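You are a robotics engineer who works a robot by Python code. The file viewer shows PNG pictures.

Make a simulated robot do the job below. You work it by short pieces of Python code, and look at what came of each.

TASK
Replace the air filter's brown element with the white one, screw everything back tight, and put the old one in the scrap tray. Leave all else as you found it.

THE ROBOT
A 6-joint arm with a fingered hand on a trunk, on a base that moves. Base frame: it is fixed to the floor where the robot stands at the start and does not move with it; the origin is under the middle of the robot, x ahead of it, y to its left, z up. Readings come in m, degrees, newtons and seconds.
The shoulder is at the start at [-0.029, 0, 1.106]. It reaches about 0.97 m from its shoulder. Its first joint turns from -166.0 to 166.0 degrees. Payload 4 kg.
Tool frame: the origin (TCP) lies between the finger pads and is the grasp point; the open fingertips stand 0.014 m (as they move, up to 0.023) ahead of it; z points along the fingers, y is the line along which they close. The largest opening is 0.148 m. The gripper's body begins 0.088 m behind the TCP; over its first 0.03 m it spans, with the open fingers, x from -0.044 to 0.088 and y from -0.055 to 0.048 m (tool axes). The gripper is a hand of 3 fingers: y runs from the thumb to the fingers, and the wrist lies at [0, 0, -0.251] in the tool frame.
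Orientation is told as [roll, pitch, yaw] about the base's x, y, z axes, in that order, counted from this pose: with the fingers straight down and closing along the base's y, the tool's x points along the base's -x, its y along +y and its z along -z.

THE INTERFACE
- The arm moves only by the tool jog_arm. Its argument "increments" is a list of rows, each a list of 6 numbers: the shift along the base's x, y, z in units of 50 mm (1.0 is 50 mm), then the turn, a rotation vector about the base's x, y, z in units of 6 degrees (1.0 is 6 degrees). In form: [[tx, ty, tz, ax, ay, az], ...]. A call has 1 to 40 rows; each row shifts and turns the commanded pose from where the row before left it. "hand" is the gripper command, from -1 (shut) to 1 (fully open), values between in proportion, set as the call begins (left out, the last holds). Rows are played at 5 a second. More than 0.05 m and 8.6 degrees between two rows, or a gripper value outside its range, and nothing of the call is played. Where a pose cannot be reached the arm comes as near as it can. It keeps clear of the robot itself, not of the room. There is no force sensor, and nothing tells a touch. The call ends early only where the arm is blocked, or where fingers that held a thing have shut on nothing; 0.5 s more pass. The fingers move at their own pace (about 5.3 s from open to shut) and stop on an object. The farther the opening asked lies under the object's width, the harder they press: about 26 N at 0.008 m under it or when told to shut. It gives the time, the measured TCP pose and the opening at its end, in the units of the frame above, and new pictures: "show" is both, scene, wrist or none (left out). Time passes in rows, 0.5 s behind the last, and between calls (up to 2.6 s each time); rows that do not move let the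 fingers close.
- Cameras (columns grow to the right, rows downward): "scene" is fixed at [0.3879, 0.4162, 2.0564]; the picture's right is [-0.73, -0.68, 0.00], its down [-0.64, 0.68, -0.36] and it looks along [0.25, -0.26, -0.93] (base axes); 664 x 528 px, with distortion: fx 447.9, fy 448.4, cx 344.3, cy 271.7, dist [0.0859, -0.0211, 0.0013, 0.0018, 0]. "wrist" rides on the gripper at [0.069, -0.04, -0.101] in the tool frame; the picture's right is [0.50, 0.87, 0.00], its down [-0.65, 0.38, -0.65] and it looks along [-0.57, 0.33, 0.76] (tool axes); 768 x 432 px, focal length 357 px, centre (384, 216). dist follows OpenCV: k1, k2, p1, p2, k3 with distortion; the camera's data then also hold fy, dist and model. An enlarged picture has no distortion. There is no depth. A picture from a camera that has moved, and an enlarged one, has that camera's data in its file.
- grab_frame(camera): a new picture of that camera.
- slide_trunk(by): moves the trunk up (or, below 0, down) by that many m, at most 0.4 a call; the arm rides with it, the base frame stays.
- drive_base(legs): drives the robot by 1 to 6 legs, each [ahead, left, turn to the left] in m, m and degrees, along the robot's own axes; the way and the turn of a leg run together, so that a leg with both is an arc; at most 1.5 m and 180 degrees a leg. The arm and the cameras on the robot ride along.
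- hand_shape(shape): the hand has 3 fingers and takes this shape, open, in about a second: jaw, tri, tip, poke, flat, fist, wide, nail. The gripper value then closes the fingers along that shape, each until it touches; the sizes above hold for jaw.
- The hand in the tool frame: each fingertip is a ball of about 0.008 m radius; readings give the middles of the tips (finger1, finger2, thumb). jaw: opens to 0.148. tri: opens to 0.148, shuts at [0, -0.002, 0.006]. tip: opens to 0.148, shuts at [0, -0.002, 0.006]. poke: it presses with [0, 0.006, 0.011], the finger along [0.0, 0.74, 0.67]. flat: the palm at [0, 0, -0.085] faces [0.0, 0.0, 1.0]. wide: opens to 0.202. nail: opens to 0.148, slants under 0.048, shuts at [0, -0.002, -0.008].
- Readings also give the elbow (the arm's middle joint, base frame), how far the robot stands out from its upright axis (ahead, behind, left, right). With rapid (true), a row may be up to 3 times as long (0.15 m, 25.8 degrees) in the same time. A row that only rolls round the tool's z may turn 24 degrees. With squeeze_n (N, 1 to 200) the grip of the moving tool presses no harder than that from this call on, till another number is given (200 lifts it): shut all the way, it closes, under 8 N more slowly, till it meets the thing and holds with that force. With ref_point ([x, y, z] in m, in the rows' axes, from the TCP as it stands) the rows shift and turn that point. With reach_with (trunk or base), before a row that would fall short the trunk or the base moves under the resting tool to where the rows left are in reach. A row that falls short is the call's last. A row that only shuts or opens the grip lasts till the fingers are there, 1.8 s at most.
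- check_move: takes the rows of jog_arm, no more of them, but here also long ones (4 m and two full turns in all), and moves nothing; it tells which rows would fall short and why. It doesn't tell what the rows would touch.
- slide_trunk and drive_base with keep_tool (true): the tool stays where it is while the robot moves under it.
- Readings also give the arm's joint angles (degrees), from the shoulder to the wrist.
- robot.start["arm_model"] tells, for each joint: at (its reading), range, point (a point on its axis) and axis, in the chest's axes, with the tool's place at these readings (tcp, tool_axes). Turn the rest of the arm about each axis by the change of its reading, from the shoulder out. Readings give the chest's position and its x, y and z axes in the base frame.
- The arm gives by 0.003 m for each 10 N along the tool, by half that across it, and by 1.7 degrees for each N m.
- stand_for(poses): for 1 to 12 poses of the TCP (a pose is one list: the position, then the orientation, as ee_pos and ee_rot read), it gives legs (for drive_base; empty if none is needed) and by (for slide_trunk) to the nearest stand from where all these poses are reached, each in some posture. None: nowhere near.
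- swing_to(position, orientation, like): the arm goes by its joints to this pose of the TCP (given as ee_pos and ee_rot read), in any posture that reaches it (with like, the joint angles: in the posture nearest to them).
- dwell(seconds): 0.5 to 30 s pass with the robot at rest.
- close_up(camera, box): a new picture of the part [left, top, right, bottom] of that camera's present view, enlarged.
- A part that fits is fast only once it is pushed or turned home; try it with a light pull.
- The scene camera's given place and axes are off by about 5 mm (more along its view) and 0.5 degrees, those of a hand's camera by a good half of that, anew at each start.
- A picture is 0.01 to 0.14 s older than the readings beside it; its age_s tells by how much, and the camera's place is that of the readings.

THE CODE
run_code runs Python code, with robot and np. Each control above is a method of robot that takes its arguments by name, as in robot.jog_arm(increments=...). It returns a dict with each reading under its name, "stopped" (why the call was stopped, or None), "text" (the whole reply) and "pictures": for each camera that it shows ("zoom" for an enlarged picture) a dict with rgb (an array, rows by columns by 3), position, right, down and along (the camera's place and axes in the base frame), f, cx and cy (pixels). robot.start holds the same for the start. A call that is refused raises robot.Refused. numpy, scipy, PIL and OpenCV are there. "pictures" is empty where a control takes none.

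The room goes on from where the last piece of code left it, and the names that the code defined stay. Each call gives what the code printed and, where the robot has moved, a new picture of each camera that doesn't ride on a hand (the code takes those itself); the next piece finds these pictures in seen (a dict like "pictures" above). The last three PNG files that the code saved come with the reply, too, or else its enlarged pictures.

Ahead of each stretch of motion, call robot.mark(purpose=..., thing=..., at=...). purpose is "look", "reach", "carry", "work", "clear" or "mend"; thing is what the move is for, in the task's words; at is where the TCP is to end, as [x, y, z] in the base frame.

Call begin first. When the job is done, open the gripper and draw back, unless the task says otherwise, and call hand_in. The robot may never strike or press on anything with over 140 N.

Request:
begin()

```text
The code runs in /workdir/runs/start0.
t: 0.0
ee_pos: [0.2635, -0.3144, 1.1231]
ee_rot: [0.0, 0.0, 0.0]
opening: 0.1478
shape: jaw
fingertips: [[0.0709, 0.0401, 0.0067], [-0.0708, 0.0416, 0.0059], [-0.0002, -0.0826, 0.0059]]
joint angles: [51.6, 3.4, 0.0, 103.3, 7.2, 68.1, -144.0]
elbow: [0.0613, -0.047, 1.4694]
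trunk travel left (down, up): [-0.257, 0.06]
robot x, y, heading: [0.0046, 0.0026, -0.1]
stands out: [0.347, 0.289, 0.345, 0.406]
chest position: [-0.0595, 0.0007, 1.1114]
chest axes: [[0.9889, 0.0, -0.1487], [0.0, 1.0, 0.0], [0.1487, 0.0, 0.9889]]
at 0 s; pictures: scene
```

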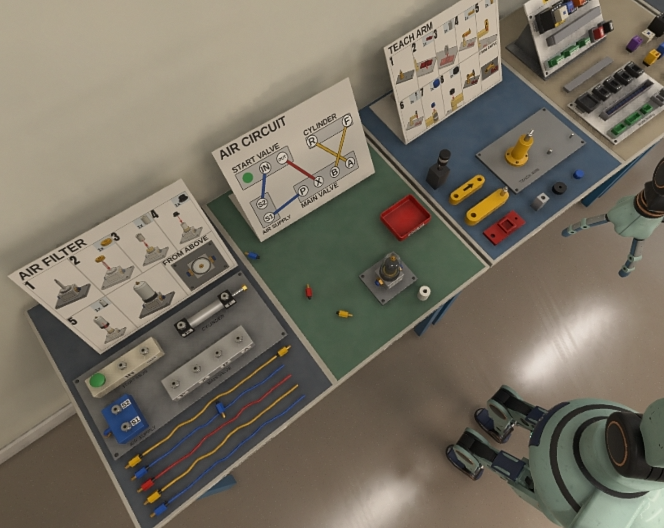

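```python
from PIL import Image
import json
def save(p,name):
    Image.fromarray(p['rgb']).save(name)
r=robot.close_up(camera='scene',box=[0,170,250,360]); save(r['pictures']['zoom'],'a.png')
r=robot.close_up(camera='scene',box=[345,230,455,320]); save(r['pictures']['zoom'],'b.png'); zb=r['pictures']['zoom']
print({k:v for k,v in zb.items() if k!='rgb'}, zb['rgb'].shape)
r=robot.close_up(camera='scene',box=[350,175,460,260]); save(r['pictures']['zoom'],'c.png')
print(robot.start.keys()); print(robot.start['arm_model'])
```

```text
{'position': array([0.3879, 0.4162, 2.0564]), 'right': array([-0.7289, -0.6846,  0.    ]), 'down': array([-0.6378,  0.6792, -0.3631]), 'along': array([ 0.2486, -0.2647, -0.9317]), 'f': 2609.7, 'cx': 9.5, 'cy': 242.6, 'age_s': 0.119} (524, 664, 3)
dict_keys(['stopped', 'text', 't', 'ee_pos', 'ee_rot', 'opening', 'shape', 'fingertips', 'joint angles', 'elbow', 'trunk travel left (down, up)', 'robot x, y, heading', 'stands out', 'chest position', 'chest axes', 'pictures', 'arm_model'])
{'at': [51.57, 3.38, 0.0, 103.34, 7.23, 68.08, -143.98], 'range': [[-164.0, 164.0], [-84.0, 118.0], [0.0, 0.0], [2.0, 147.0], [-164.0, 164.0], [-115.0, 115.0], [-172.0, 172.0]], 'point': [[0.03, 0.0, -0.1675], [0.03, 0.0, 0.0], [0.0341, -0.0052, 0.1121], [0.0673, -0.047, 0.3715], [0.1399, -0.1385, 0.3761], [0.2799, -0.3149, 0.3085], [0.2903, -0.3149, 0.2393]], 'axis': [[0.0, 0.0, -1.0], [0.7833, 0.6216, 0.0], [0.0, 0.0, 0.0], [0.7833, 0.6216, 0.0], [0.5953, -0.7502, -0.2876], [0.7996, 0.5883, 0.1206], [0.1492, -0.0001, -0.9888]], 'slides': [False, False, False, False, False, False, False], 'tcp': [0.3173, -0.3149, 0.0607], 'tool_axes': [[-0.9888, -0.0002, -0.1492], [-0.0002, 1.0, -0.0001], [0.1492, -0.0001, -0.9888]]}
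at 0 s; pictures: a.png, b.png, c.png
```

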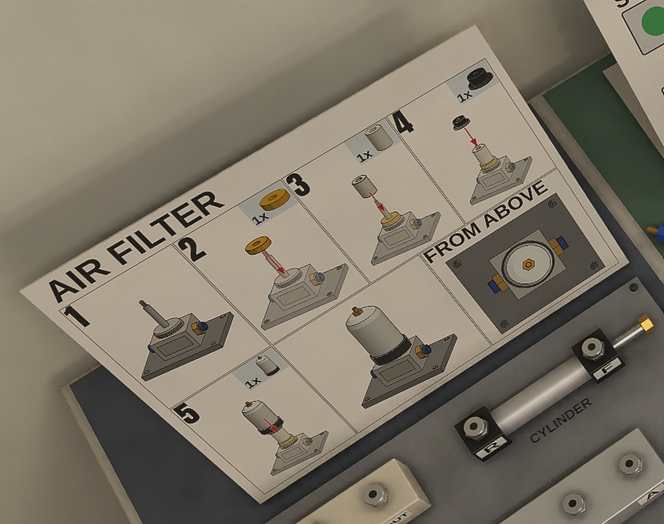

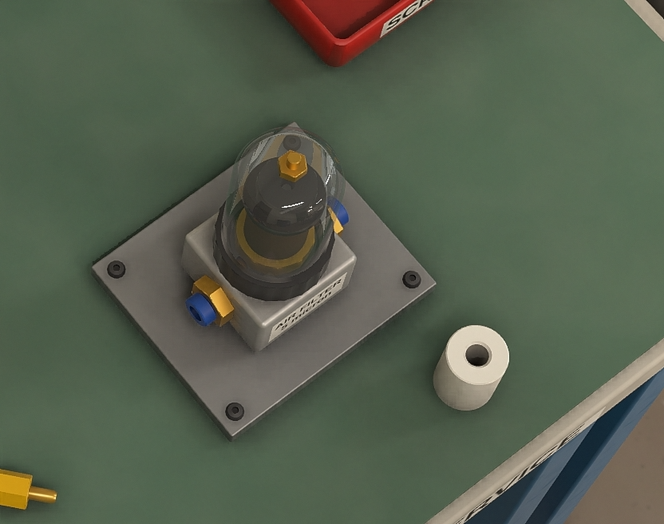

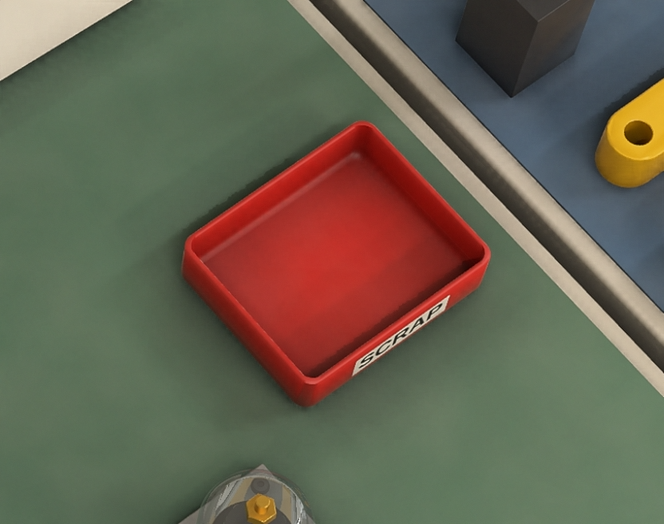

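```python
r=robot.close_up(camera='scene',box=[120,180,220,270]); save(r['pictures']['zoom'],'a.png')
r=robot.close_up(camera='scene',box=[40,230,140,315]); save(r['pictures']['zoom'],'b.png')
r=robot.close_up(camera='scene',box=[75,265,185,355]); save(r['pictures']['zoom'],'c.png')
```

```text
at 0 s; pictures: a.png, b.png, c.png
```

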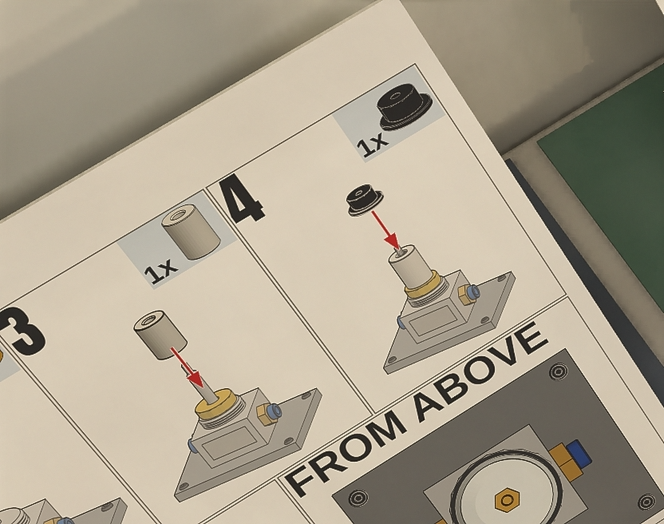

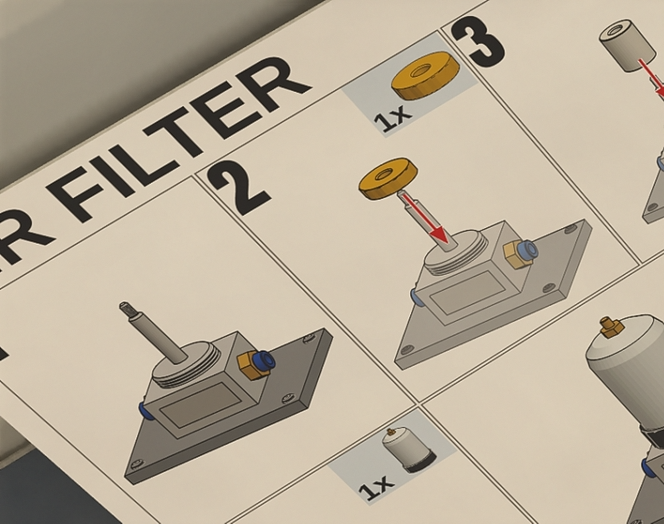

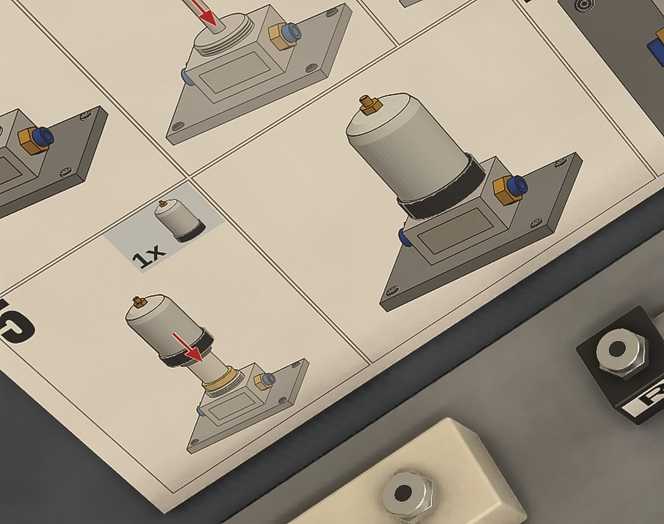

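```python
r=robot.grab_frame(camera='wrist'); w0=r['pictures']['wrist']; save(w0,'a.png'); print({k:v for k,v in w0.items() if k!='rgb'})
r=robot.close_up(camera='scene',box=[365,245,420,295]); z1=r['pictures']['zoom']; save(z1,'b.png');print({k:v for k,v in z1.items() if k!='rgb'})
r=robot.close_up(camera='scene',box=[540,150,664,300]); save(r['pictures']['zoom'],'c.png')
```

```text
{'position': array([ 0.1959, -0.3533,  1.2255]), 'right': array([-5.001e-01,  8.660e-01, -4.000e-04]), 'down': array([0.6551, 0.3785, 0.6539]), 'along': array([ 0.5664,  0.3268, -0.7566]), 'f': 357.4, 'cx': 384.0, 'cy': 216.0, 'age_s': 0.102}
{'position': array([0.3879, 0.4162, 2.0564]), 'right': array([-0.7289, -0.6846,  0.    ]), 'down': array([-0.6378,  0.6792, -0.3631]), 'along': array([ 0.2486, -0.2647, -0.9317]), 'f': 4700.0, 'cx': -172.6, 'cy': 279.5, 'age_s': 0.119}
at 0 s; pictures: a.png, b.png, c.png
```

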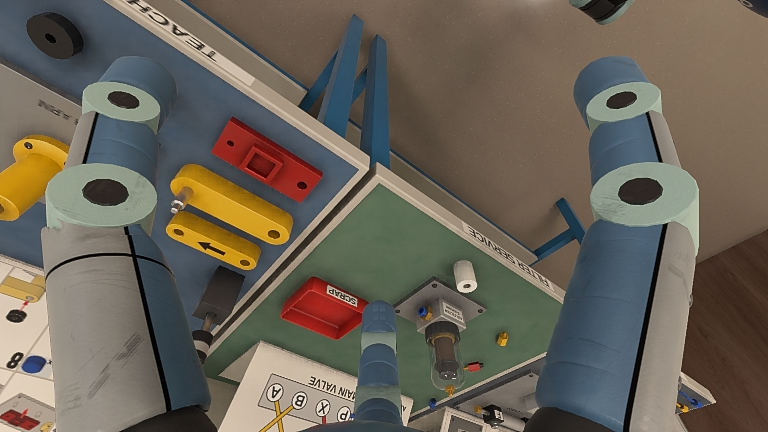

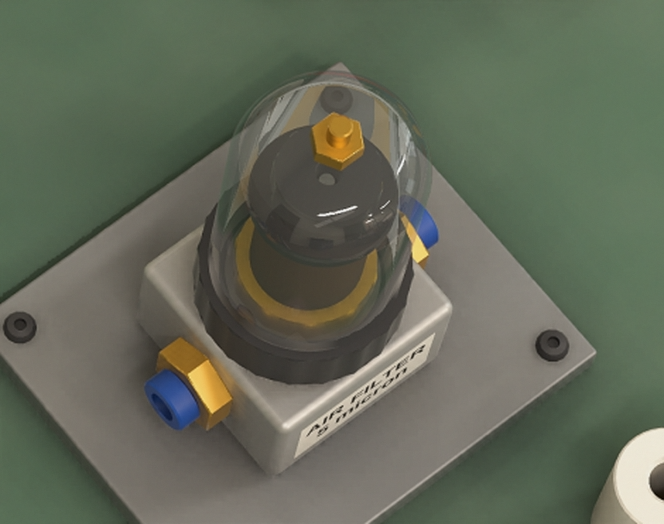

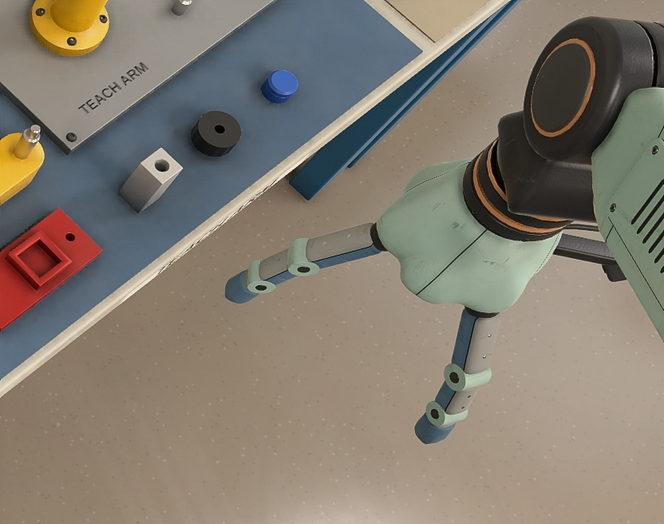

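```python
r=robot.close_up(camera='wrist',box=[330,255,570,400]); wz=r['pictures']['zoom']; save(wz,'a.png'); print({k:v for k,v in wz.items() if k!='rgb'}, wz['rgb'].shape)
r=robot.close_up(camera='wrist',box=[380,310,510,400]); wz2=r['pictures']['zoom']; save(wz2,'b.png'); print({k:v for k,v in wz2.items() if k!='rgb'})
r=robot.close_up(camera='wrist',box=[380,255,510,335]); wz3=r['pictures']['zoom']; save(wz3,'c.png'); print({k:v for k,v in wz3.items() if k!='rgb'})
```

```text
{'position': array([ 0.1959, -0.3533,  1.2255]), 'right': array([-5.001e-01,  8.660e-01, -4.000e-04]), 'down': array([0.6551, 0.3785, 0.6539]), 'along': array([ 0.5664,  0.3268, -0.7566]), 'f': 1064.7, 'cx': 187.4, 'cy': -116.2, 'age_s': 0.102} (432, 768, 3)
{'position': array([ 0.1959, -0.3533,  1.2255]), 'right': array([-5.001e-01,  8.660e-01, -4.000e-04]), 'down': array([0.6551, 0.3785, 0.6539]), 'along': array([ 0.5664,  0.3268, -0.7566]), 'f': 1715.3, 'cx': 91.2, 'cy': -451.2, 'age_s': 0.102}
{'position': array([ 0.1959, -0.3533,  1.2255]), 'right': array([-5.001e-01,  8.660e-01, -4.000e-04]), 'down': array([0.6551, 0.3785, 0.6539]), 'along': array([ 0.5664,  0.3268, -0.7566]), 'f': 1929.7, 'cx': 54.6, 'cy': -210.6, 'age_s': 0.102}
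at 0 s; pictures: a.png, b.png, c.png
```

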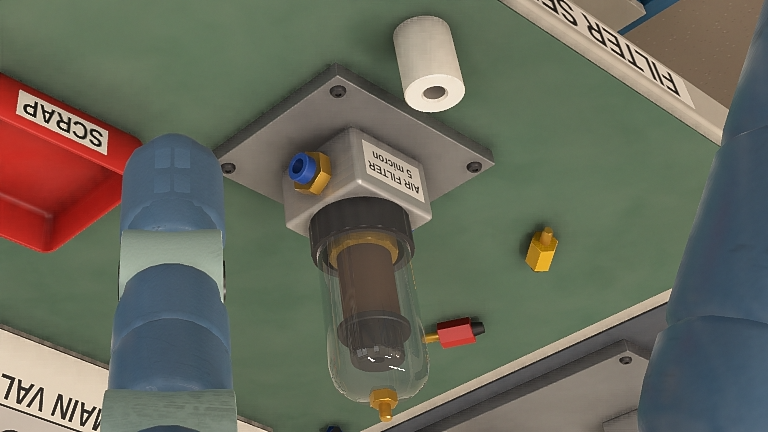

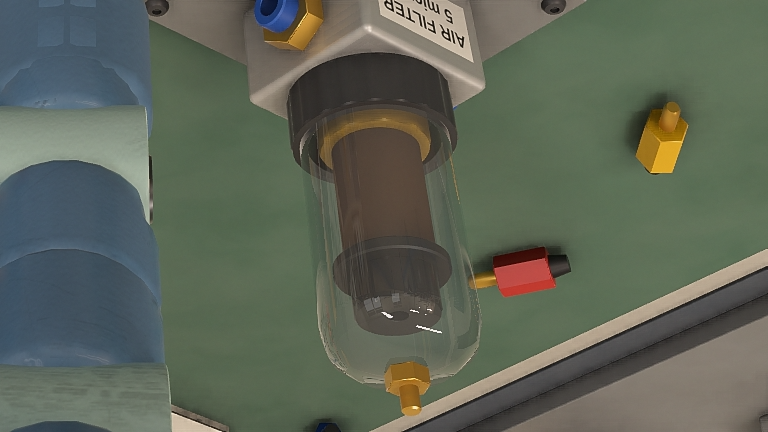

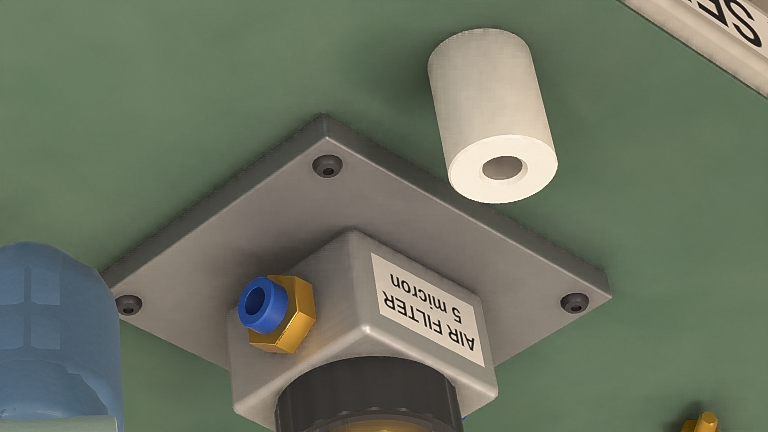

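```python
def ray(p,u,v):
    d=np.array(p['along'])+np.array(p['right'])*(u-p['cx'])/p['f']+np.array(p['down'])*(v-p['cy'])/p['f']
    return np.array(p['position'],float), d/np.linalg.norm(d)
def tri(*obs):
    A=np.zeros((3,3));b=np.zeros(3);rs=[ray(*o) for o in obs]
    for o,d in rs:
        M=np.eye(3)-np.outer(d,d);A+=M;b+=M@o
    x=np.linalg.solve(A,b)
    return x.round(4),[round(float(np.linalg.norm(np.cross(x-o,d))),4) for o,d in rs]
def onz(p,u,v,z):
    o,d=ray(p,u,v); return (o+d*(z-o[2])/d[2]).round(4)
def proj(p,X):
    d=np.array(X)-p['position']; z=d@np.array(p['along'])
    return np.stack([p['cx']+p['f']*(d@np.array(p['right']))/z, p['cy']+p['f']*(d@np.array(p['down']))/z],-1)
print('nipple',tri((z1,340,127),(wz2,412,409)))
print('white top',tri((zb,478,355),(wz3,503,169)))
print('screw',tri((zb,412,278),(wz3,328,168)))
print('screw',tri((zb,235,410),(wz3,575,305)))
print('screw',tri((z1,337,97),(wz3,127,307)))
print('plate corner',tri((zb,437,284),(wz3,325,137)))
print('plate corner',tri((zb,232,437),(wz3,611,296)))
print('body corner',tri((z1,452,302),(wz3,367,329)))
print('body corner',tri((z1,286,427),(wz3,497,394)))
```

```text
nipple (array([ 6.0800e-01, -4.0000e-04,  1.0025e+00]), [0.0034, 0.0034])
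white top (array([ 0.5028, -0.0284,  0.8878]), [0.0042, 0.0042])
screw (array([ 0.5542, -0.0477,  0.8602]), [0.0041, 0.0041])
screw (array([0.5725, 0.0628, 0.8601]), [0.0039, 0.0039])
screw (array([ 0.6445, -0.063 ,  0.861 ]), [0.0043, 0.0043])
plate corner (array([ 0.5441, -0.0549,  0.8581]), [0.0048, 0.0048])
plate corner (array([0.5653, 0.073 , 0.8572]), [0.0042, 0.0042])
body corner (array([ 0.5754, -0.0241,  0.8965]), [0.0034, 0.0034])
body corner (array([0.5846, 0.0322, 0.8957]), [0.0035, 0.0035])
at 0 s; pictures: none, as the robot has not moved
```

```python
import cv2
sc=robot.start['pictures']['scene']
print({k:v for k,v in sc.items() if k!='rgb'})
def scz(u,v,z):
    K=np.array([[447.9,0,344.3],[0,448.4,271.7],[0,0,1]]);D=np.array([0.0859,-0.0211,0.0013,0.0018,0])
    x,y=cv2.undistortPoints(np.array([[[u,v]]],float),K,D)[0,0]
    d=sc['along']+x*sc['right']+y*sc['down'];o=sc['position']
    return (o+d*(z-o[2])/d[2]).round(3)
for n,(u,v) in dict(boardL=(262,241),boardR=(375,172),tray=(406,219),yel=(344,314),red=(309,291),blue=(252,256),cornerL=(336,381),cornerR=(489,267),plate=(388,281),white=(423,295)).items(): print(n,scz(u,v,0.85))
print('tray corners',[scz(u,v,0.872) for u,v in [(380,216),(410,195),(432,217),(401,238)]])
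print('tray wrist',[onz(w0,u,v,0.872) for u,v in [(310,291),(281,317),(339,339)]])
print(robot.check_move(increments=[[0.3445/.05,0.3144/.05,-0.03/.05,0,0,-170/6],[0,0,-1,0,0,-85/6],[0,0,-0.085/.05,0,0,0],[0,0,0,0,0,165/6],[0,0,0,0,0,165/6],[0,0,2,0,0,0]])['text'])
```

```text
{'position': array([0.3879, 0.4162, 2.0564]), 'right': array([-0.7289, -0.6846,  0.    ]), 'down': array([-0.6378,  0.6792, -0.3631]), 'along': array([ 0.2486, -0.2647, -0.9317]), 'f': 447.9, 'cx': 344.3, 'cy': 271.7, 'fy': 448.4, 'dist': array([ 0.0859, -0.0211,  0.0013,  0.0018,  0.    ]), 'model': 'radial', 'age_s': 0.119}
boardL [0.954 0.169 0.85 ]
boardR [ 0.87  -0.238  0.85 ]
tray [ 0.691 -0.179  0.85 ]
yel [0.624 0.166 0.85 ]
red [0.743 0.185 0.85 ]
blue [0.94  0.222 0.85 ]
cornerL [0.515 0.313 0.85 ]
cornerR [ 0.417 -0.222  0.85 ]
plate [0.599 0.009 0.85 ]
white [ 0.5   -0.027  0.85 ]
tray corners [array([ 0.748, -0.123,  0.872]), array([ 0.73 , -0.238,  0.872]), array([ 0.634, -0.225,  0.872]), array([ 0.656, -0.11 ,  0.872])]
tray wrist [array([ 0.6568, -0.2238,  0.872 ]), array([ 0.7497, -0.2394,  0.872 ]), array([ 0.7644, -0.1218,  0.872 ])]
every row is in reach
fingertips at the last pose, as now bent (base frame): [[0.55, -0.058, 1.052], [0.587, 0.079, 1.052], [0.688, -0.022, 1.052]]
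at 0 s; pictures: scene
```

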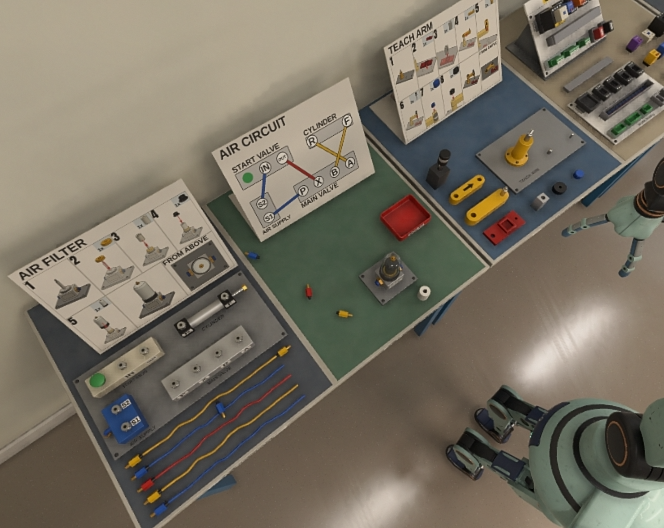

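```python
from scipy.spatial.transform import Rotation as Rot
cmd=dict(p=np.array(robot.start['ee_pos'],float),yaw=0.0)
log=[]
def H(op): return float(np.clip(op/0.148*2-1,-1,1))
def rep(r):
    print('t',r['t'],'stop',r['stopped'],'pos',r['ee_pos'],'rot',r['ee_rot'],'open',r['opening'],'\n  cmd',cmd['p'].round(4),round(cmd['yaw'],1),round((cmd['yaw']+180)%360-180,1),'j',r['joint angles'],'\n  tips',r['fingertips'])
def play(P,Y,**kw):
    P=np.vstack([cmd['p'],P]);Y=np.r_[cmd['yaw'],Y]
    rows=[[*(np.diff(P,axis=0)[i]/0.05).tolist(),0,0,float(np.diff(Y)[i]/6)] for i in range(len(Y)-1)]
    r=robot.jog_arm(increments=rows,**kw)
    cmd['p']=P[-1].copy();cmd['yaw']=float(Y[-1]);log.append((cmd['p'].copy(),cmd['yaw'],r));rep(r)
    if r['stopped']: print(r['text'])
    return r
def ease(n):
    s=np.arange(1,n+1)/n; return s*s*(3-2*s)
def go(p,yaw=None,n=10,**kw):
    yaw=cmd['yaw'] if yaw is None else yaw
    s=ease(n);l=np.arange(1,n+1)/n
    return play(cmd['p']+np.outer(s,np.array(p)-cmd['p']),cmd['yaw']+l*(yaw-cmd['yaw']),**kw)
def zoom(cam,box,name=None):
    p=robot.close_up(camera=cam,box=[int(b) for b in box])['pictures']['zoom']
    if name: save(p,name)
    return p
def wrist(name=None):
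    p=robot.grab_frame(camera='wrist')['pictures']['wrist']
    if name: save(p,name)
    return p
def zat(w,X,hw,name=None):
    u,v=proj(w,X); hh=hw*432/768
    u=np.clip(u,hw,768-hw);v=np.clip(v,hh,432-hh)
    return zoom('wrist',[u-hw,v-hh,u+hw,v+hh],name)
robot.mark(purpose='reach',thing='air filter bowl',at=[0.608,0.0,0.955])
r1=go([0.608,0.0,1.09],-170,20)
w1=wrist('a.png'); w1a=zat(w1,[0.608,0,0.93],150,'b.png')
```

```text
t 4.5 stop None pos [0.6087, -0.001, 1.0904] rot [-0.3, 0.0, -170.0] open 0.1478 
  cmd [0.608 0.    1.09 ] -170.0 -170.0 j [0.2, 36.2, 0.0, 52.2, 0.2, 83.1, 79.9] 
  tips [[0.0709, 0.0401, 0.0067], [-0.0708, 0.0416, 0.0059], [-0.0002, -0.0826, 0.0059]]
at 4 s; pictures: scene, a.png, b.png
```

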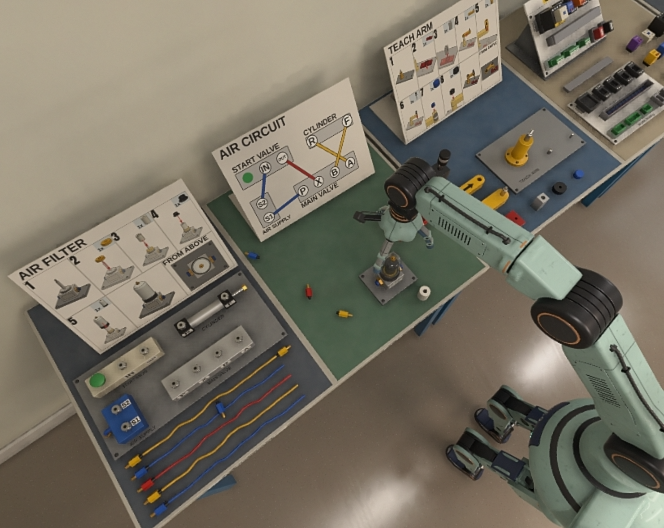

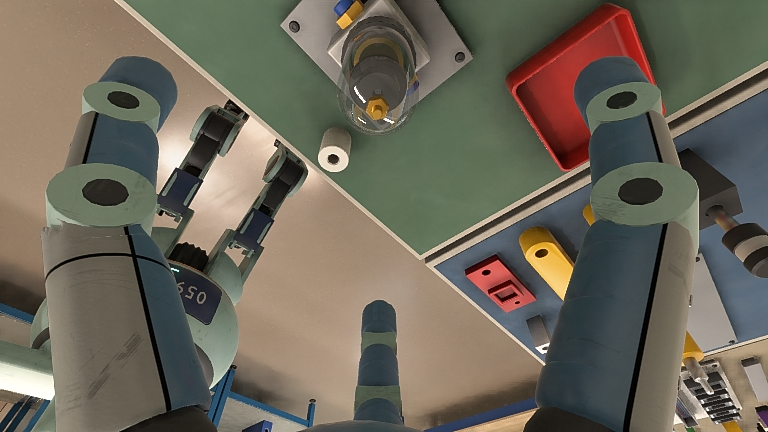

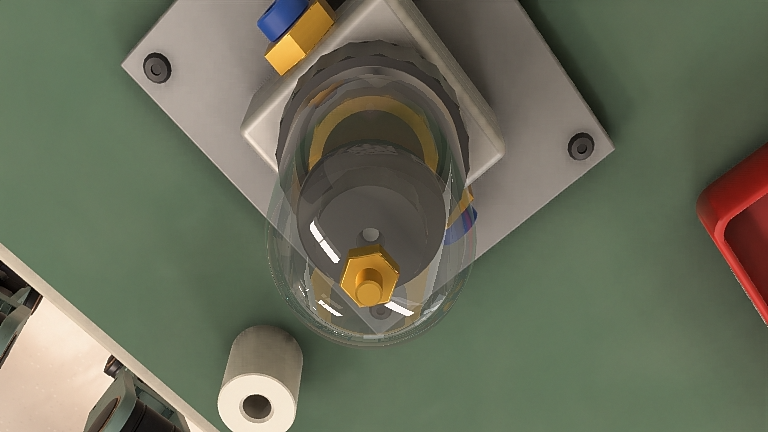

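```python
print(r1['text'])
print('nipple',tri((w1a,369,293),(wz2,412,409)), tri((w1a,369,293),(z1,340,127)))
print('white',tri((w1a,257,407),(wz3,503,169)))
print('screw +y near',tri((w1a,156,69),(wz3,575,305)))
print('screw -y far',tri((w1a,582,148),(wz3,127,307)))
print('screw -y near',tri((w1a,380,311),(wz3,328,168)))
w1b=zat(w1,[0.505,-0.028,0.87],64,'a.png')
w1c=zat(w1,[0.608,0,0.98],80,'b.png')
w1d=zoom('wrist',[490,0,690,180],'c.png')
```

```text
t: 4.5
ee_pos: [0.6087, -0.001, 1.0904]
ee_rot: [-0.3, 0.0, -170.0]
opening: 0.1478
shape: jaw
fingertips: [[0.0709, 0.0401, 0.0067], [-0.0708, 0.0416, 0.0059], [-0.0002, -0.0826, 0.0059]]
joint angles: [0.2, 36.2, 0.0, 52.2, 0.2, 83.1, 79.9]
elbow: [0.2619, -0.0027, 1.3443]
joints allow a turn about the tool's z of: [90.0, -250.0]
trunk travel left (down, up): [-0.257, 0.06]
robot x, y, heading: [0.0046, 0.0026, -0.1]
stands out: [0.697, 0.289, 0.345, 0.26]
chest position: [-0.0595, 0.0007, 1.1114]
chest axes: [[0.9889, 0.0, -0.1486], [0.0, 1.0, 0.0], [0.1486, 0.0, 0.9889]]
nipple (array([ 0.6034, -0.0041,  1.0065]), [0.0032, 0.0032]) (array([0.6035, 0.0022, 1.01  ]), [0.0028, 0.0028])
white (array([ 0.4995, -0.0322,  0.8943]), [0.0037, 0.0037])
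screw +y near (array([0.5676, 0.0576, 0.8675]), [0.0039, 0.0039])
screw -y far (array([ 0.6391, -0.0664,  0.8666]), [0.0039, 0.0039])
screw -y near (array([ 0.5492, -0.0515,  0.8672]), [0.004, 0.004])
at 4 s; pictures: a.png, b.png, c.png
```

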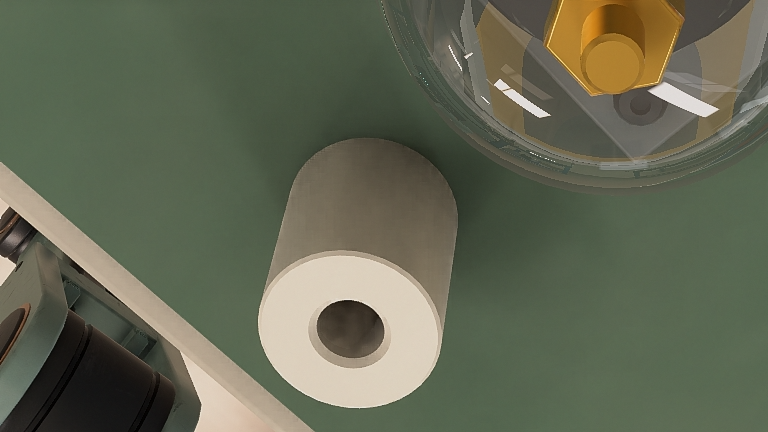

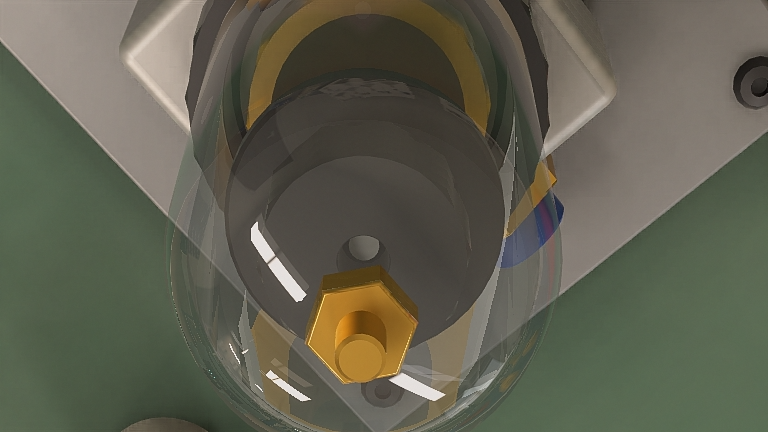

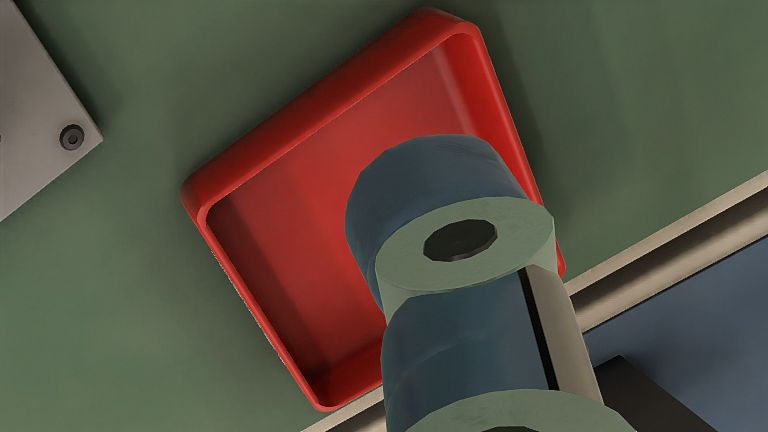

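```python
r2=go([0.607,0.0,1.025],-255,11,hand=H(0.082))
w2=wrist('a.png'); w2a=zat(w2,[0.608,0,0.92],200,'b.png'); w2b=zat(w2,[0.608,0,0.99],110,'c.png')
```

```text
t 7.1 stop None pos [0.6085, 0.0001, 1.0254] rot [-0.1, -0.3, 104.9] open 0.0814 
  cmd [0.607 0.    1.025] -255.0 105.0 j [0.1, 37.3, 0.0, 60.9, 0.4, 73.2, 164.9] 
  tips [[0.0411, 0.0241, 0.0062], [-0.0424, 0.0238, 0.006], [-0.0001, -0.0487, 0.006]]
at 7 s; pictures: scene, a.png, b.png, c.png
```

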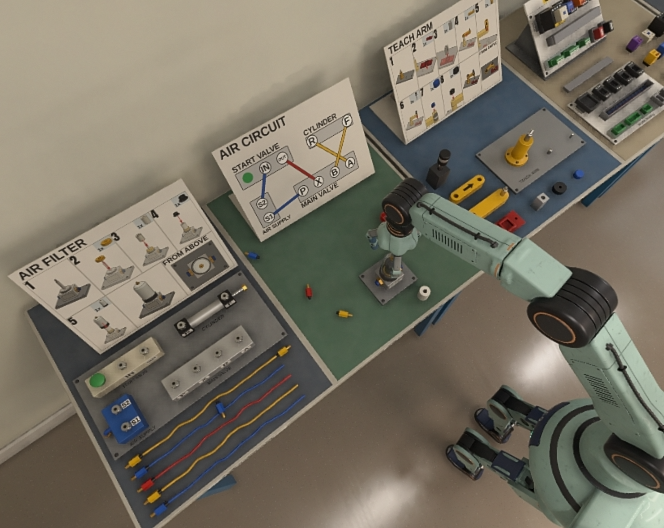

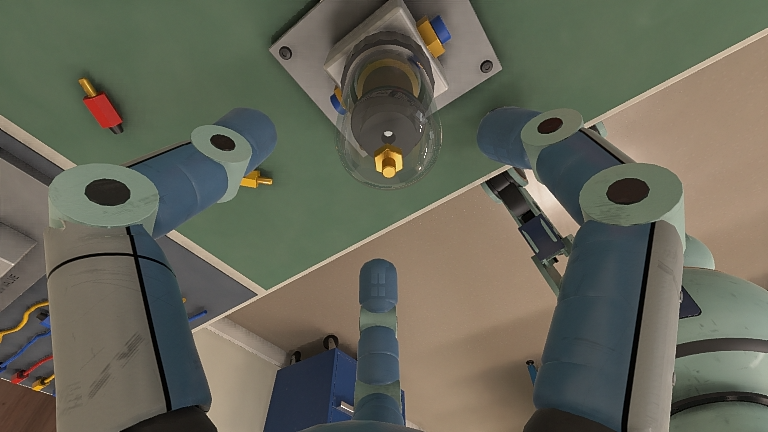

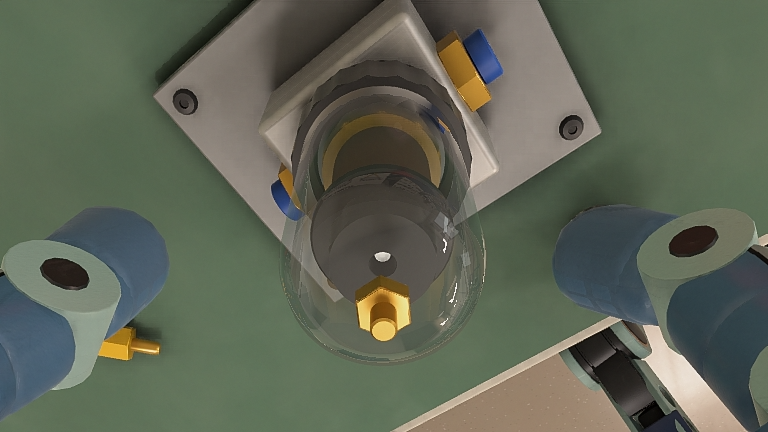

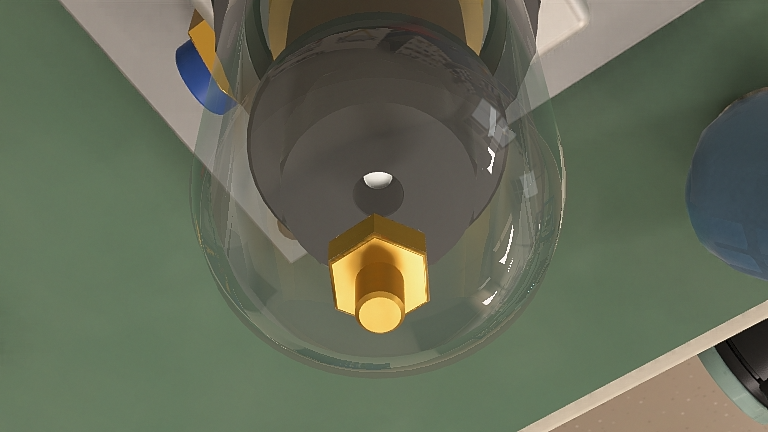

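```python
from scipy.optimize import least_squares
OBS=[] # (point, view, pic, u, v)
def add(view,pic,**pts):
    for k,(u,v) in pts.items(): OBS.append((k,view,pic,u,v))
add('s',z1,nip=(340,127),sFM=(337,97),sNM=(552,343),sFP=(20,326))
add('s',zb,white=(478,355),sNP=(235,410))
add('w0',wz2,nip=(412,409)); add('w0',wz3,white=(503,169),sNM=(328,170),sNP=(575,306),sFM=(127,308))
add('w1',w1a,sNP=(156,69),sFM=(582,148)); add('w1',w1c,nip=(360,358)); add('w1',w1b,white=(350,333),sNM=(639,105))
add('w2',w2a,sNM=(572,128),sFP=(184,103)); add('w2',w2b,nip=(380,314))
def corr(pic,e):
    R=np.array([pic['right'],pic['down'],pic['along']]).T
    R2=R@Rot.from_rotvec(e[3:6]).as_matrix()
    q=dict(pic);q['position']=np.array(pic['position'])+R@e[:3];q['right'],q['down'],q['along']=R2.T
    return q
def bundle(extra=None):
    pts=sorted({o[0] for o in OBS});views=sorted({o[1] for o in OBS if o[1]!='s'})
    def un(x): return x[:6],x[6:12],dict(zip(views,x[12:12+6*len(views)].reshape(-1,6))),dict(zip(pts,x[12+6*len(views):].reshape(-1,3)))
    def f(x):
        ew,es,ev,P=un(x);res=[]
        for k,vw,pic,u,v in OBS:
            q=corr(pic,es if vw=='s' else ew+ev[vw]); res+=list((proj(q,P[k])-[u,v])/1.5)
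        res+=list(ew[:3]/0.003)+list(ew[3:]/np.radians(.3))+list(es[:3]/0.006)+list(es[3:]/np.radians(.5))
        for e in ev.values(): res+=list(e[:3]/0.0004)+list(e[3:]/np.radians(.07))
        c=(P['sNM']+P['sNP']+P['sFM']+P['sFP'])/4
        res+=[(P[k][2]-c[2])/0.0002 for k in ('sNM','sNP','sFM','sFP')]
        res+=list((P['sNM']+P['sFP']-P['sNP']-P['sFM'])[:2]/0.0003)
        if extra: res+=extra(P,c,ew)
        return np.array(res)
    x0=np.r_[np.zeros(12+6*len(views)),np.concatenate([tri(*[(o[2],o[3],o[4]) for o in OBS if o[0]==k])[0] for k in pts])]
    s=least_squares(f,x0,x_scale=0.001);ew,es,ev,P=un(s.x)
    sd=np.sqrt(np.diag(np.linalg.inv(s.jac.T@s.jac)));sP=un(sd)[3]
    print('cost',s.cost,'ew',(ew[:3]*1000).round(1),np.degrees(ew[3:]).round(2),'+-',(sd[:3]*1000).round(1),'es',(es[:3]*1000).round(1),np.degrees(es[3:]).round(2))
    for k in pts: print(k,P[k].round(4),(sP[k]*1000).round(1))
    print('plate centre',((P['sNM']+P['sNP']+P['sFM']+P['sFP'])/4).round(4))
    for k,e in ev.items(): print(k,(e[:3]*1000).round(1),np.degrees(e[3:]).round(2))
    return ew,es,ev,P
ew,es,ev,P=bundle()
ew,es,ev,P=bundle(lambda P,c,ew:list((P['nip']-c)[:2]/0.0002))
```

```text
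cost 3.996336419018485 ew [ 2.5 -3.6 -3.1] [0.04 0.15 0.23] +- [0.7 2.  2.1] es [-1.   2.5 -0.9] [ 0.3   0.14 -0.06]
nip [ 0.6061 -0.0015  1.0037] [0.5 0.6 3.1]
sFM [ 0.6423 -0.0644  0.8625] [0.7 0.7 3.4]
sFP [0.6605 0.0461 0.8625] [0.8 0.8 3.4]
sNM [ 0.5516 -0.0493  0.8625] [0.5 0.5 3.4]
sNP [0.5698 0.0612 0.8625] [0.6 0.7 3.4]
white [ 0.5003 -0.0302  0.8898] [0.5 0.5 3.2]
plate centre [ 0.6061 -0.0016  0.8625]
w0 [-0.   0.1 -0. ] [-0.02  0.    0.01]
w1 [-0.1 -0.1  0. ] [ 0.03 -0.01  0.  ]
w2 [ 0.1 -0.  -0. ] [-0.    0.01  0.  ]
cost 4.047234572671909 ew [ 2.5 -3.6 -3.1] [0.06 0.14 0.22] +- [0.7 2.  2.1] es [-0.6  2.5 -1.2] [ 0.3   0.12 -0.06]
nip [ 0.6061 -0.0015  1.0036] [0.5 0.5 3. ]
sFM [ 0.6424 -0.0643  0.8623] [0.6 0.6 3.3]
sFP [0.6606 0.0462 0.8623] [0.7 0.7 3.3]
sNM [ 0.5516 -0.0492  0.8623] [0.5 0.5 3.3]
sNP [0.5699 0.0613 0.8623] [0.6 0.7 3.3]
white [ 0.5003 -0.0301  0.8896] [0.5 0.5 3.2]
plate centre [ 0.6061 -0.0015  0.8623]
w0 [-0.   0.1 -0. ] [-0.03  0.01  0.01]
w1 [-0.1 -0.1 -0. ] [ 0.03 -0.01  0.  ]
w2 [ 0.1 -0.  -0. ] [-0.    0.01  0.  ]
at 7 s; pictures: none, as the robot has not moved
```

```python
R0=np.diag([-1.,1,-1])
def Rt(r): return Rot.from_euler('xyz',r['ee_rot'],degrees=True).as_matrix()@R0
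for r,w in ((robot.start,w0),(r1,w1),(r2,w2)):
    print((Rt(r).T@(w['position']-np.array(r['ee_pos']))).round(4),(Rt(r).T@w['along']).round(4),(Rt(r).T@w['right']).round(4))
AX=np.array([0.6061,-0.0015])
def circ(img,q,c,z,rad,col=(255,0,0)):
    a=np.linspace(0,2*np.pi,90);X=np.c_[c[0]+rad*np.cos(a),c[1]+rad*np.sin(a),np.full(90,z)]
    cv2.polylines(img,[(proj(q,X)*16).astype(np.int32)],True,col,1,cv2.LINE_AA,4)
q=corr(wz2,ew+ev['w0']);img=wz2['rgb'].copy()
for z,rad in [(0.898,0.0285),(0.916,0.0285),(0.980,0.0255),(0.956,0.019),(0.972,0.014),(0.916,0.018)]: circ(img,q,AX,z,rad)
Image.fromarray(img).resize((1536,864)).save('a.png')
q=corr(w2,ew+ev['w2']);img=w2['rgb'].copy()
for t in r2['fingertips']:
    X=np.array(r2['ee_pos'])+Rt(r2)@t;u,v=proj(q,X);d=(X-q['position'])@q['along']
    cv2.circle(img,(int(u*16),int(v*16)),int(16*0.008*q['f']/d),(255,0,0),1,cv2.LINE_AA,4)
Image.fromarray(img).resize((1536,864)).save('b.png')
zs=zoom('scene',[350,190,450,310],'c.png')
```

```text
[ 0.0676 -0.0389 -0.1024] [-0.5664  0.3268  0.7566] [5.001e-01 8.660e-01 4.000e-04]
[ 0.0698 -0.0406 -0.1022] [-0.5671  0.328   0.7556] [ 0.4994  0.8664 -0.0013]
[ 0.0667 -0.0408 -0.1025] [-0.568   0.3259  0.7557] [0.4987 0.8668 0.0012]
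at 7 s; pictures: a.png, b.png, c.png
```

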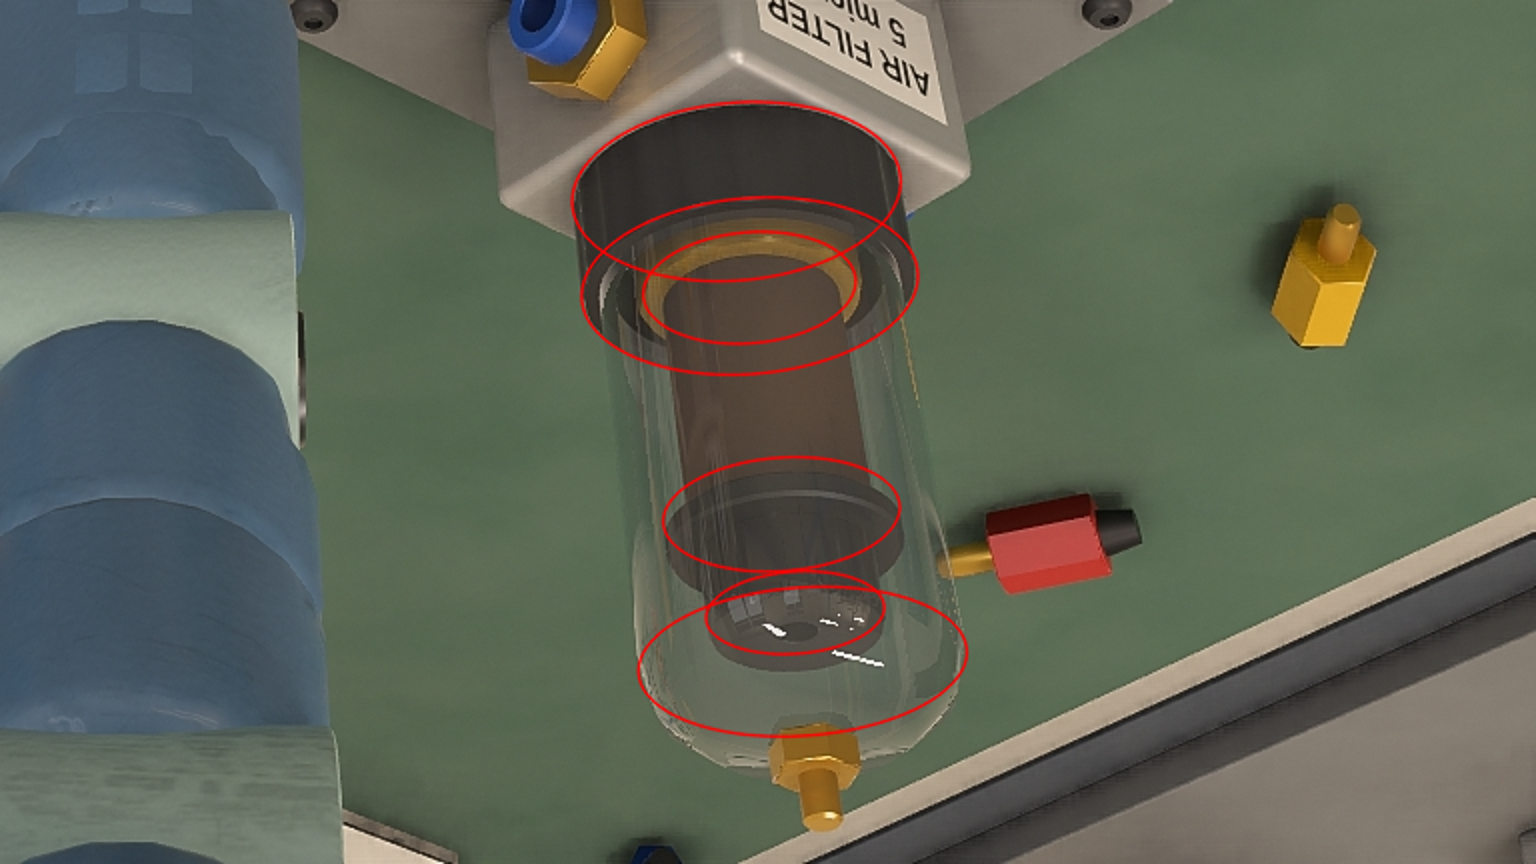

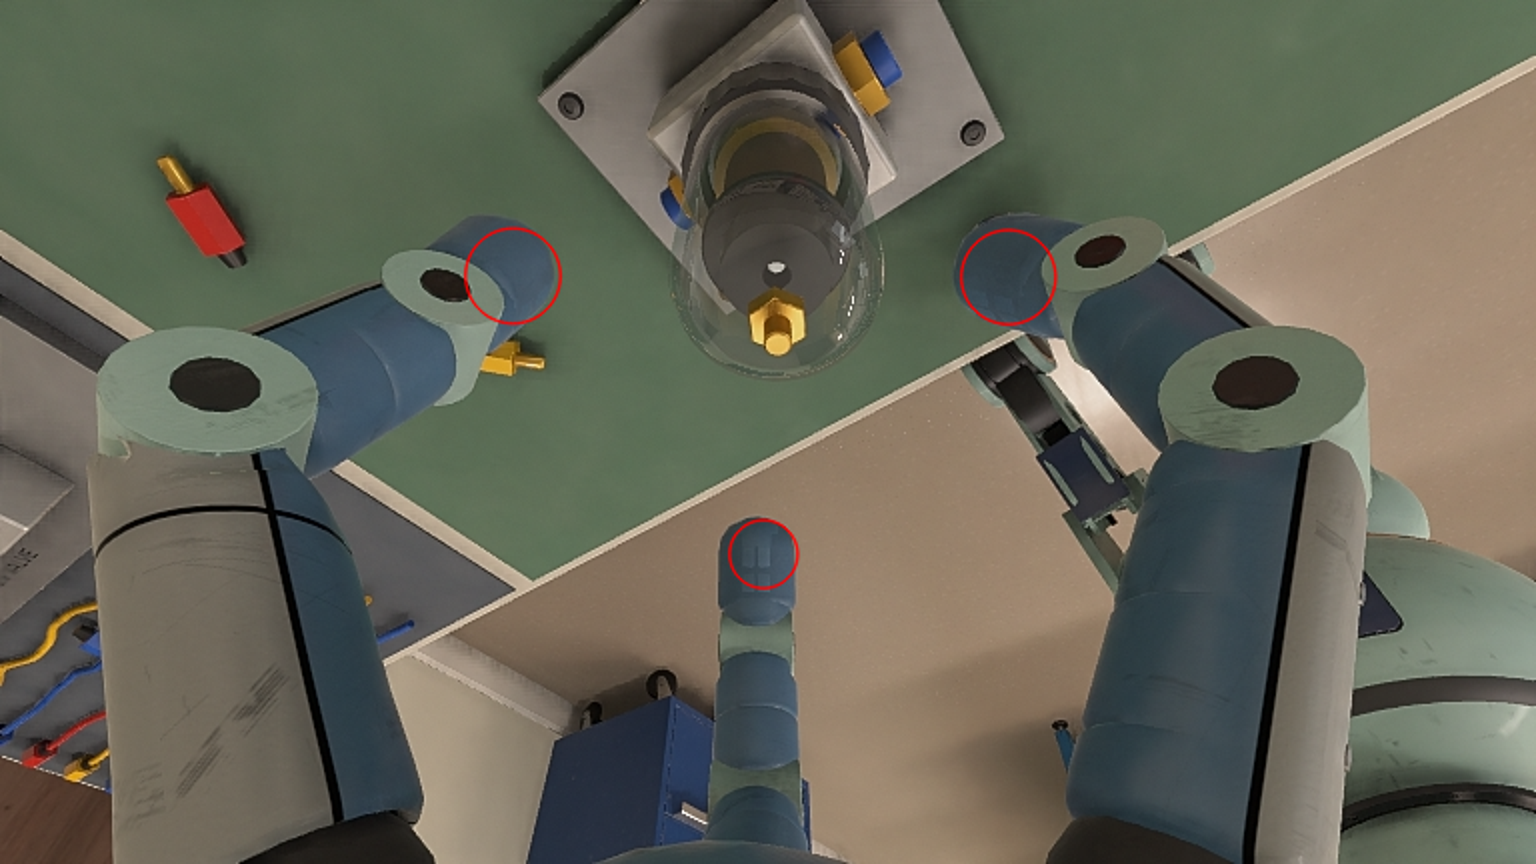

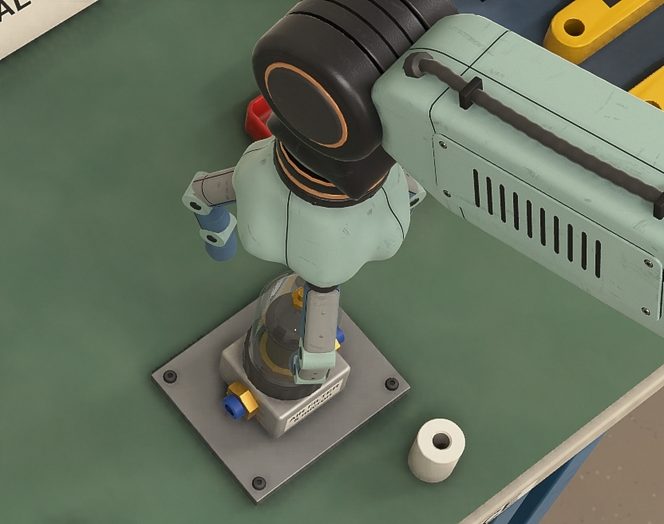

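```python
C0=np.array([0.0690,-0.0399,-0.1015])
al=np.array([-0.5670,0.3274,0.7559]);al/=np.linalg.norm(al);ri=np.array([0.5,np.sqrt(3)/2,0]);CT=np.array([ri,np.cross(al,ri),al]).T
def tcp(w):
    R=np.array([w['right'],w['down'],w['along']]).T@CT.T
    return w['position']-R@C0,R
def status(r,w):
    p,R=tcp(w);e=Rot.from_matrix(R@R0).as_euler('xyz',degrees=True)
    T=np.array(r['fingertips']);A=2*(T[1:,:2]-T[0,:2]);b=(T[1:,:2]**2).sum(1)-(T[0,:2]**2).sum();c=np.linalg.solve(A,b);rad=np.linalg.norm(T[0,:2]-c)
    print('  camTCP',p.round(4),e.round(2),'minus cmd mm',((p-cmd['p'])*1000).round(1),'yaw err',round((e[2]-cmd['yaw']+180)%360-180,2),'| tip centre tool mm',(c*1000).round(1),'world',(p+R@np.r_[c,T[:,2].mean()]).round(4),'dia',round(2*(rad-.008),4))
    return p,R
for r,w in ((robot.start,w0),(r1,w1),(r2,w2)): status(r,w)
r3=go([0.6061-0.0015,-0.0015-0.0018,0.9535],None,7)
w3=wrist('a.png');status(r3,w3); w3a=zat(w3,[0.606,0,0.90],220,'b.png'); w3b=zat(w3,[0.606,0,1.0],110,'c.png')
```

```text
camTCP [ 0.2648 -0.3135  1.1239] [-0.05  0.04  0.  ] minus cmd mm [-342.2 -313.5   98.9] yaw err -105.0 | tip centre tool mm [-0.4 -0.5] world [ 0.2652 -0.314   1.1177] dia 0.1481
  camTCP [ 6.0940e-01 -2.0000e-04  1.0911e+00] [-2.2000e-01  1.0000e-02 -1.7004e+02] minus cmd mm [ 2.4 -0.2 66.1] yaw err 84.96 | tip centre tool mm [-0.4 -0.5] world [6.089e-01 2.000e-04 1.085e+00] dia 0.1481
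  camTCP [0.6089 0.0028 1.0264] [ -0.15  -0.34 104.81] minus cmd mm [1.9 2.8 1.4] yaw err -0.19 | tip centre tool mm [-0.6 -0.4] world [0.6091 0.0034 1.0204] dia 0.0806
t 8.8 stop None pos [0.6055, -0.0042, 0.9541] rot [-0.1, -0.4, 105.2] open 0.0814 
  cmd [ 0.6046 -0.0033  0.9535] -255.0 105.0 j [0.6, 40.5, 0.0, 67.2, 0.5, 63.8, 164.2] 
  tips [[0.0411, 0.0241, 0.0062], [-0.0424, 0.0238, 0.006], [-0.0001, -0.0487, 0.006]]
  camTCP [ 0.6054 -0.0036  0.9537] [-9.0000e-02 -2.3000e-01  1.0502e+02] minus cmd mm [ 0.8 -0.3  0.2] yaw err 0.02 | tip centre tool mm [-0.6 -0.4] world [ 0.6057 -0.0029  0.9477] dia 0.0806
at 9 s; pictures: scene, a.png, b.png, c.png
```

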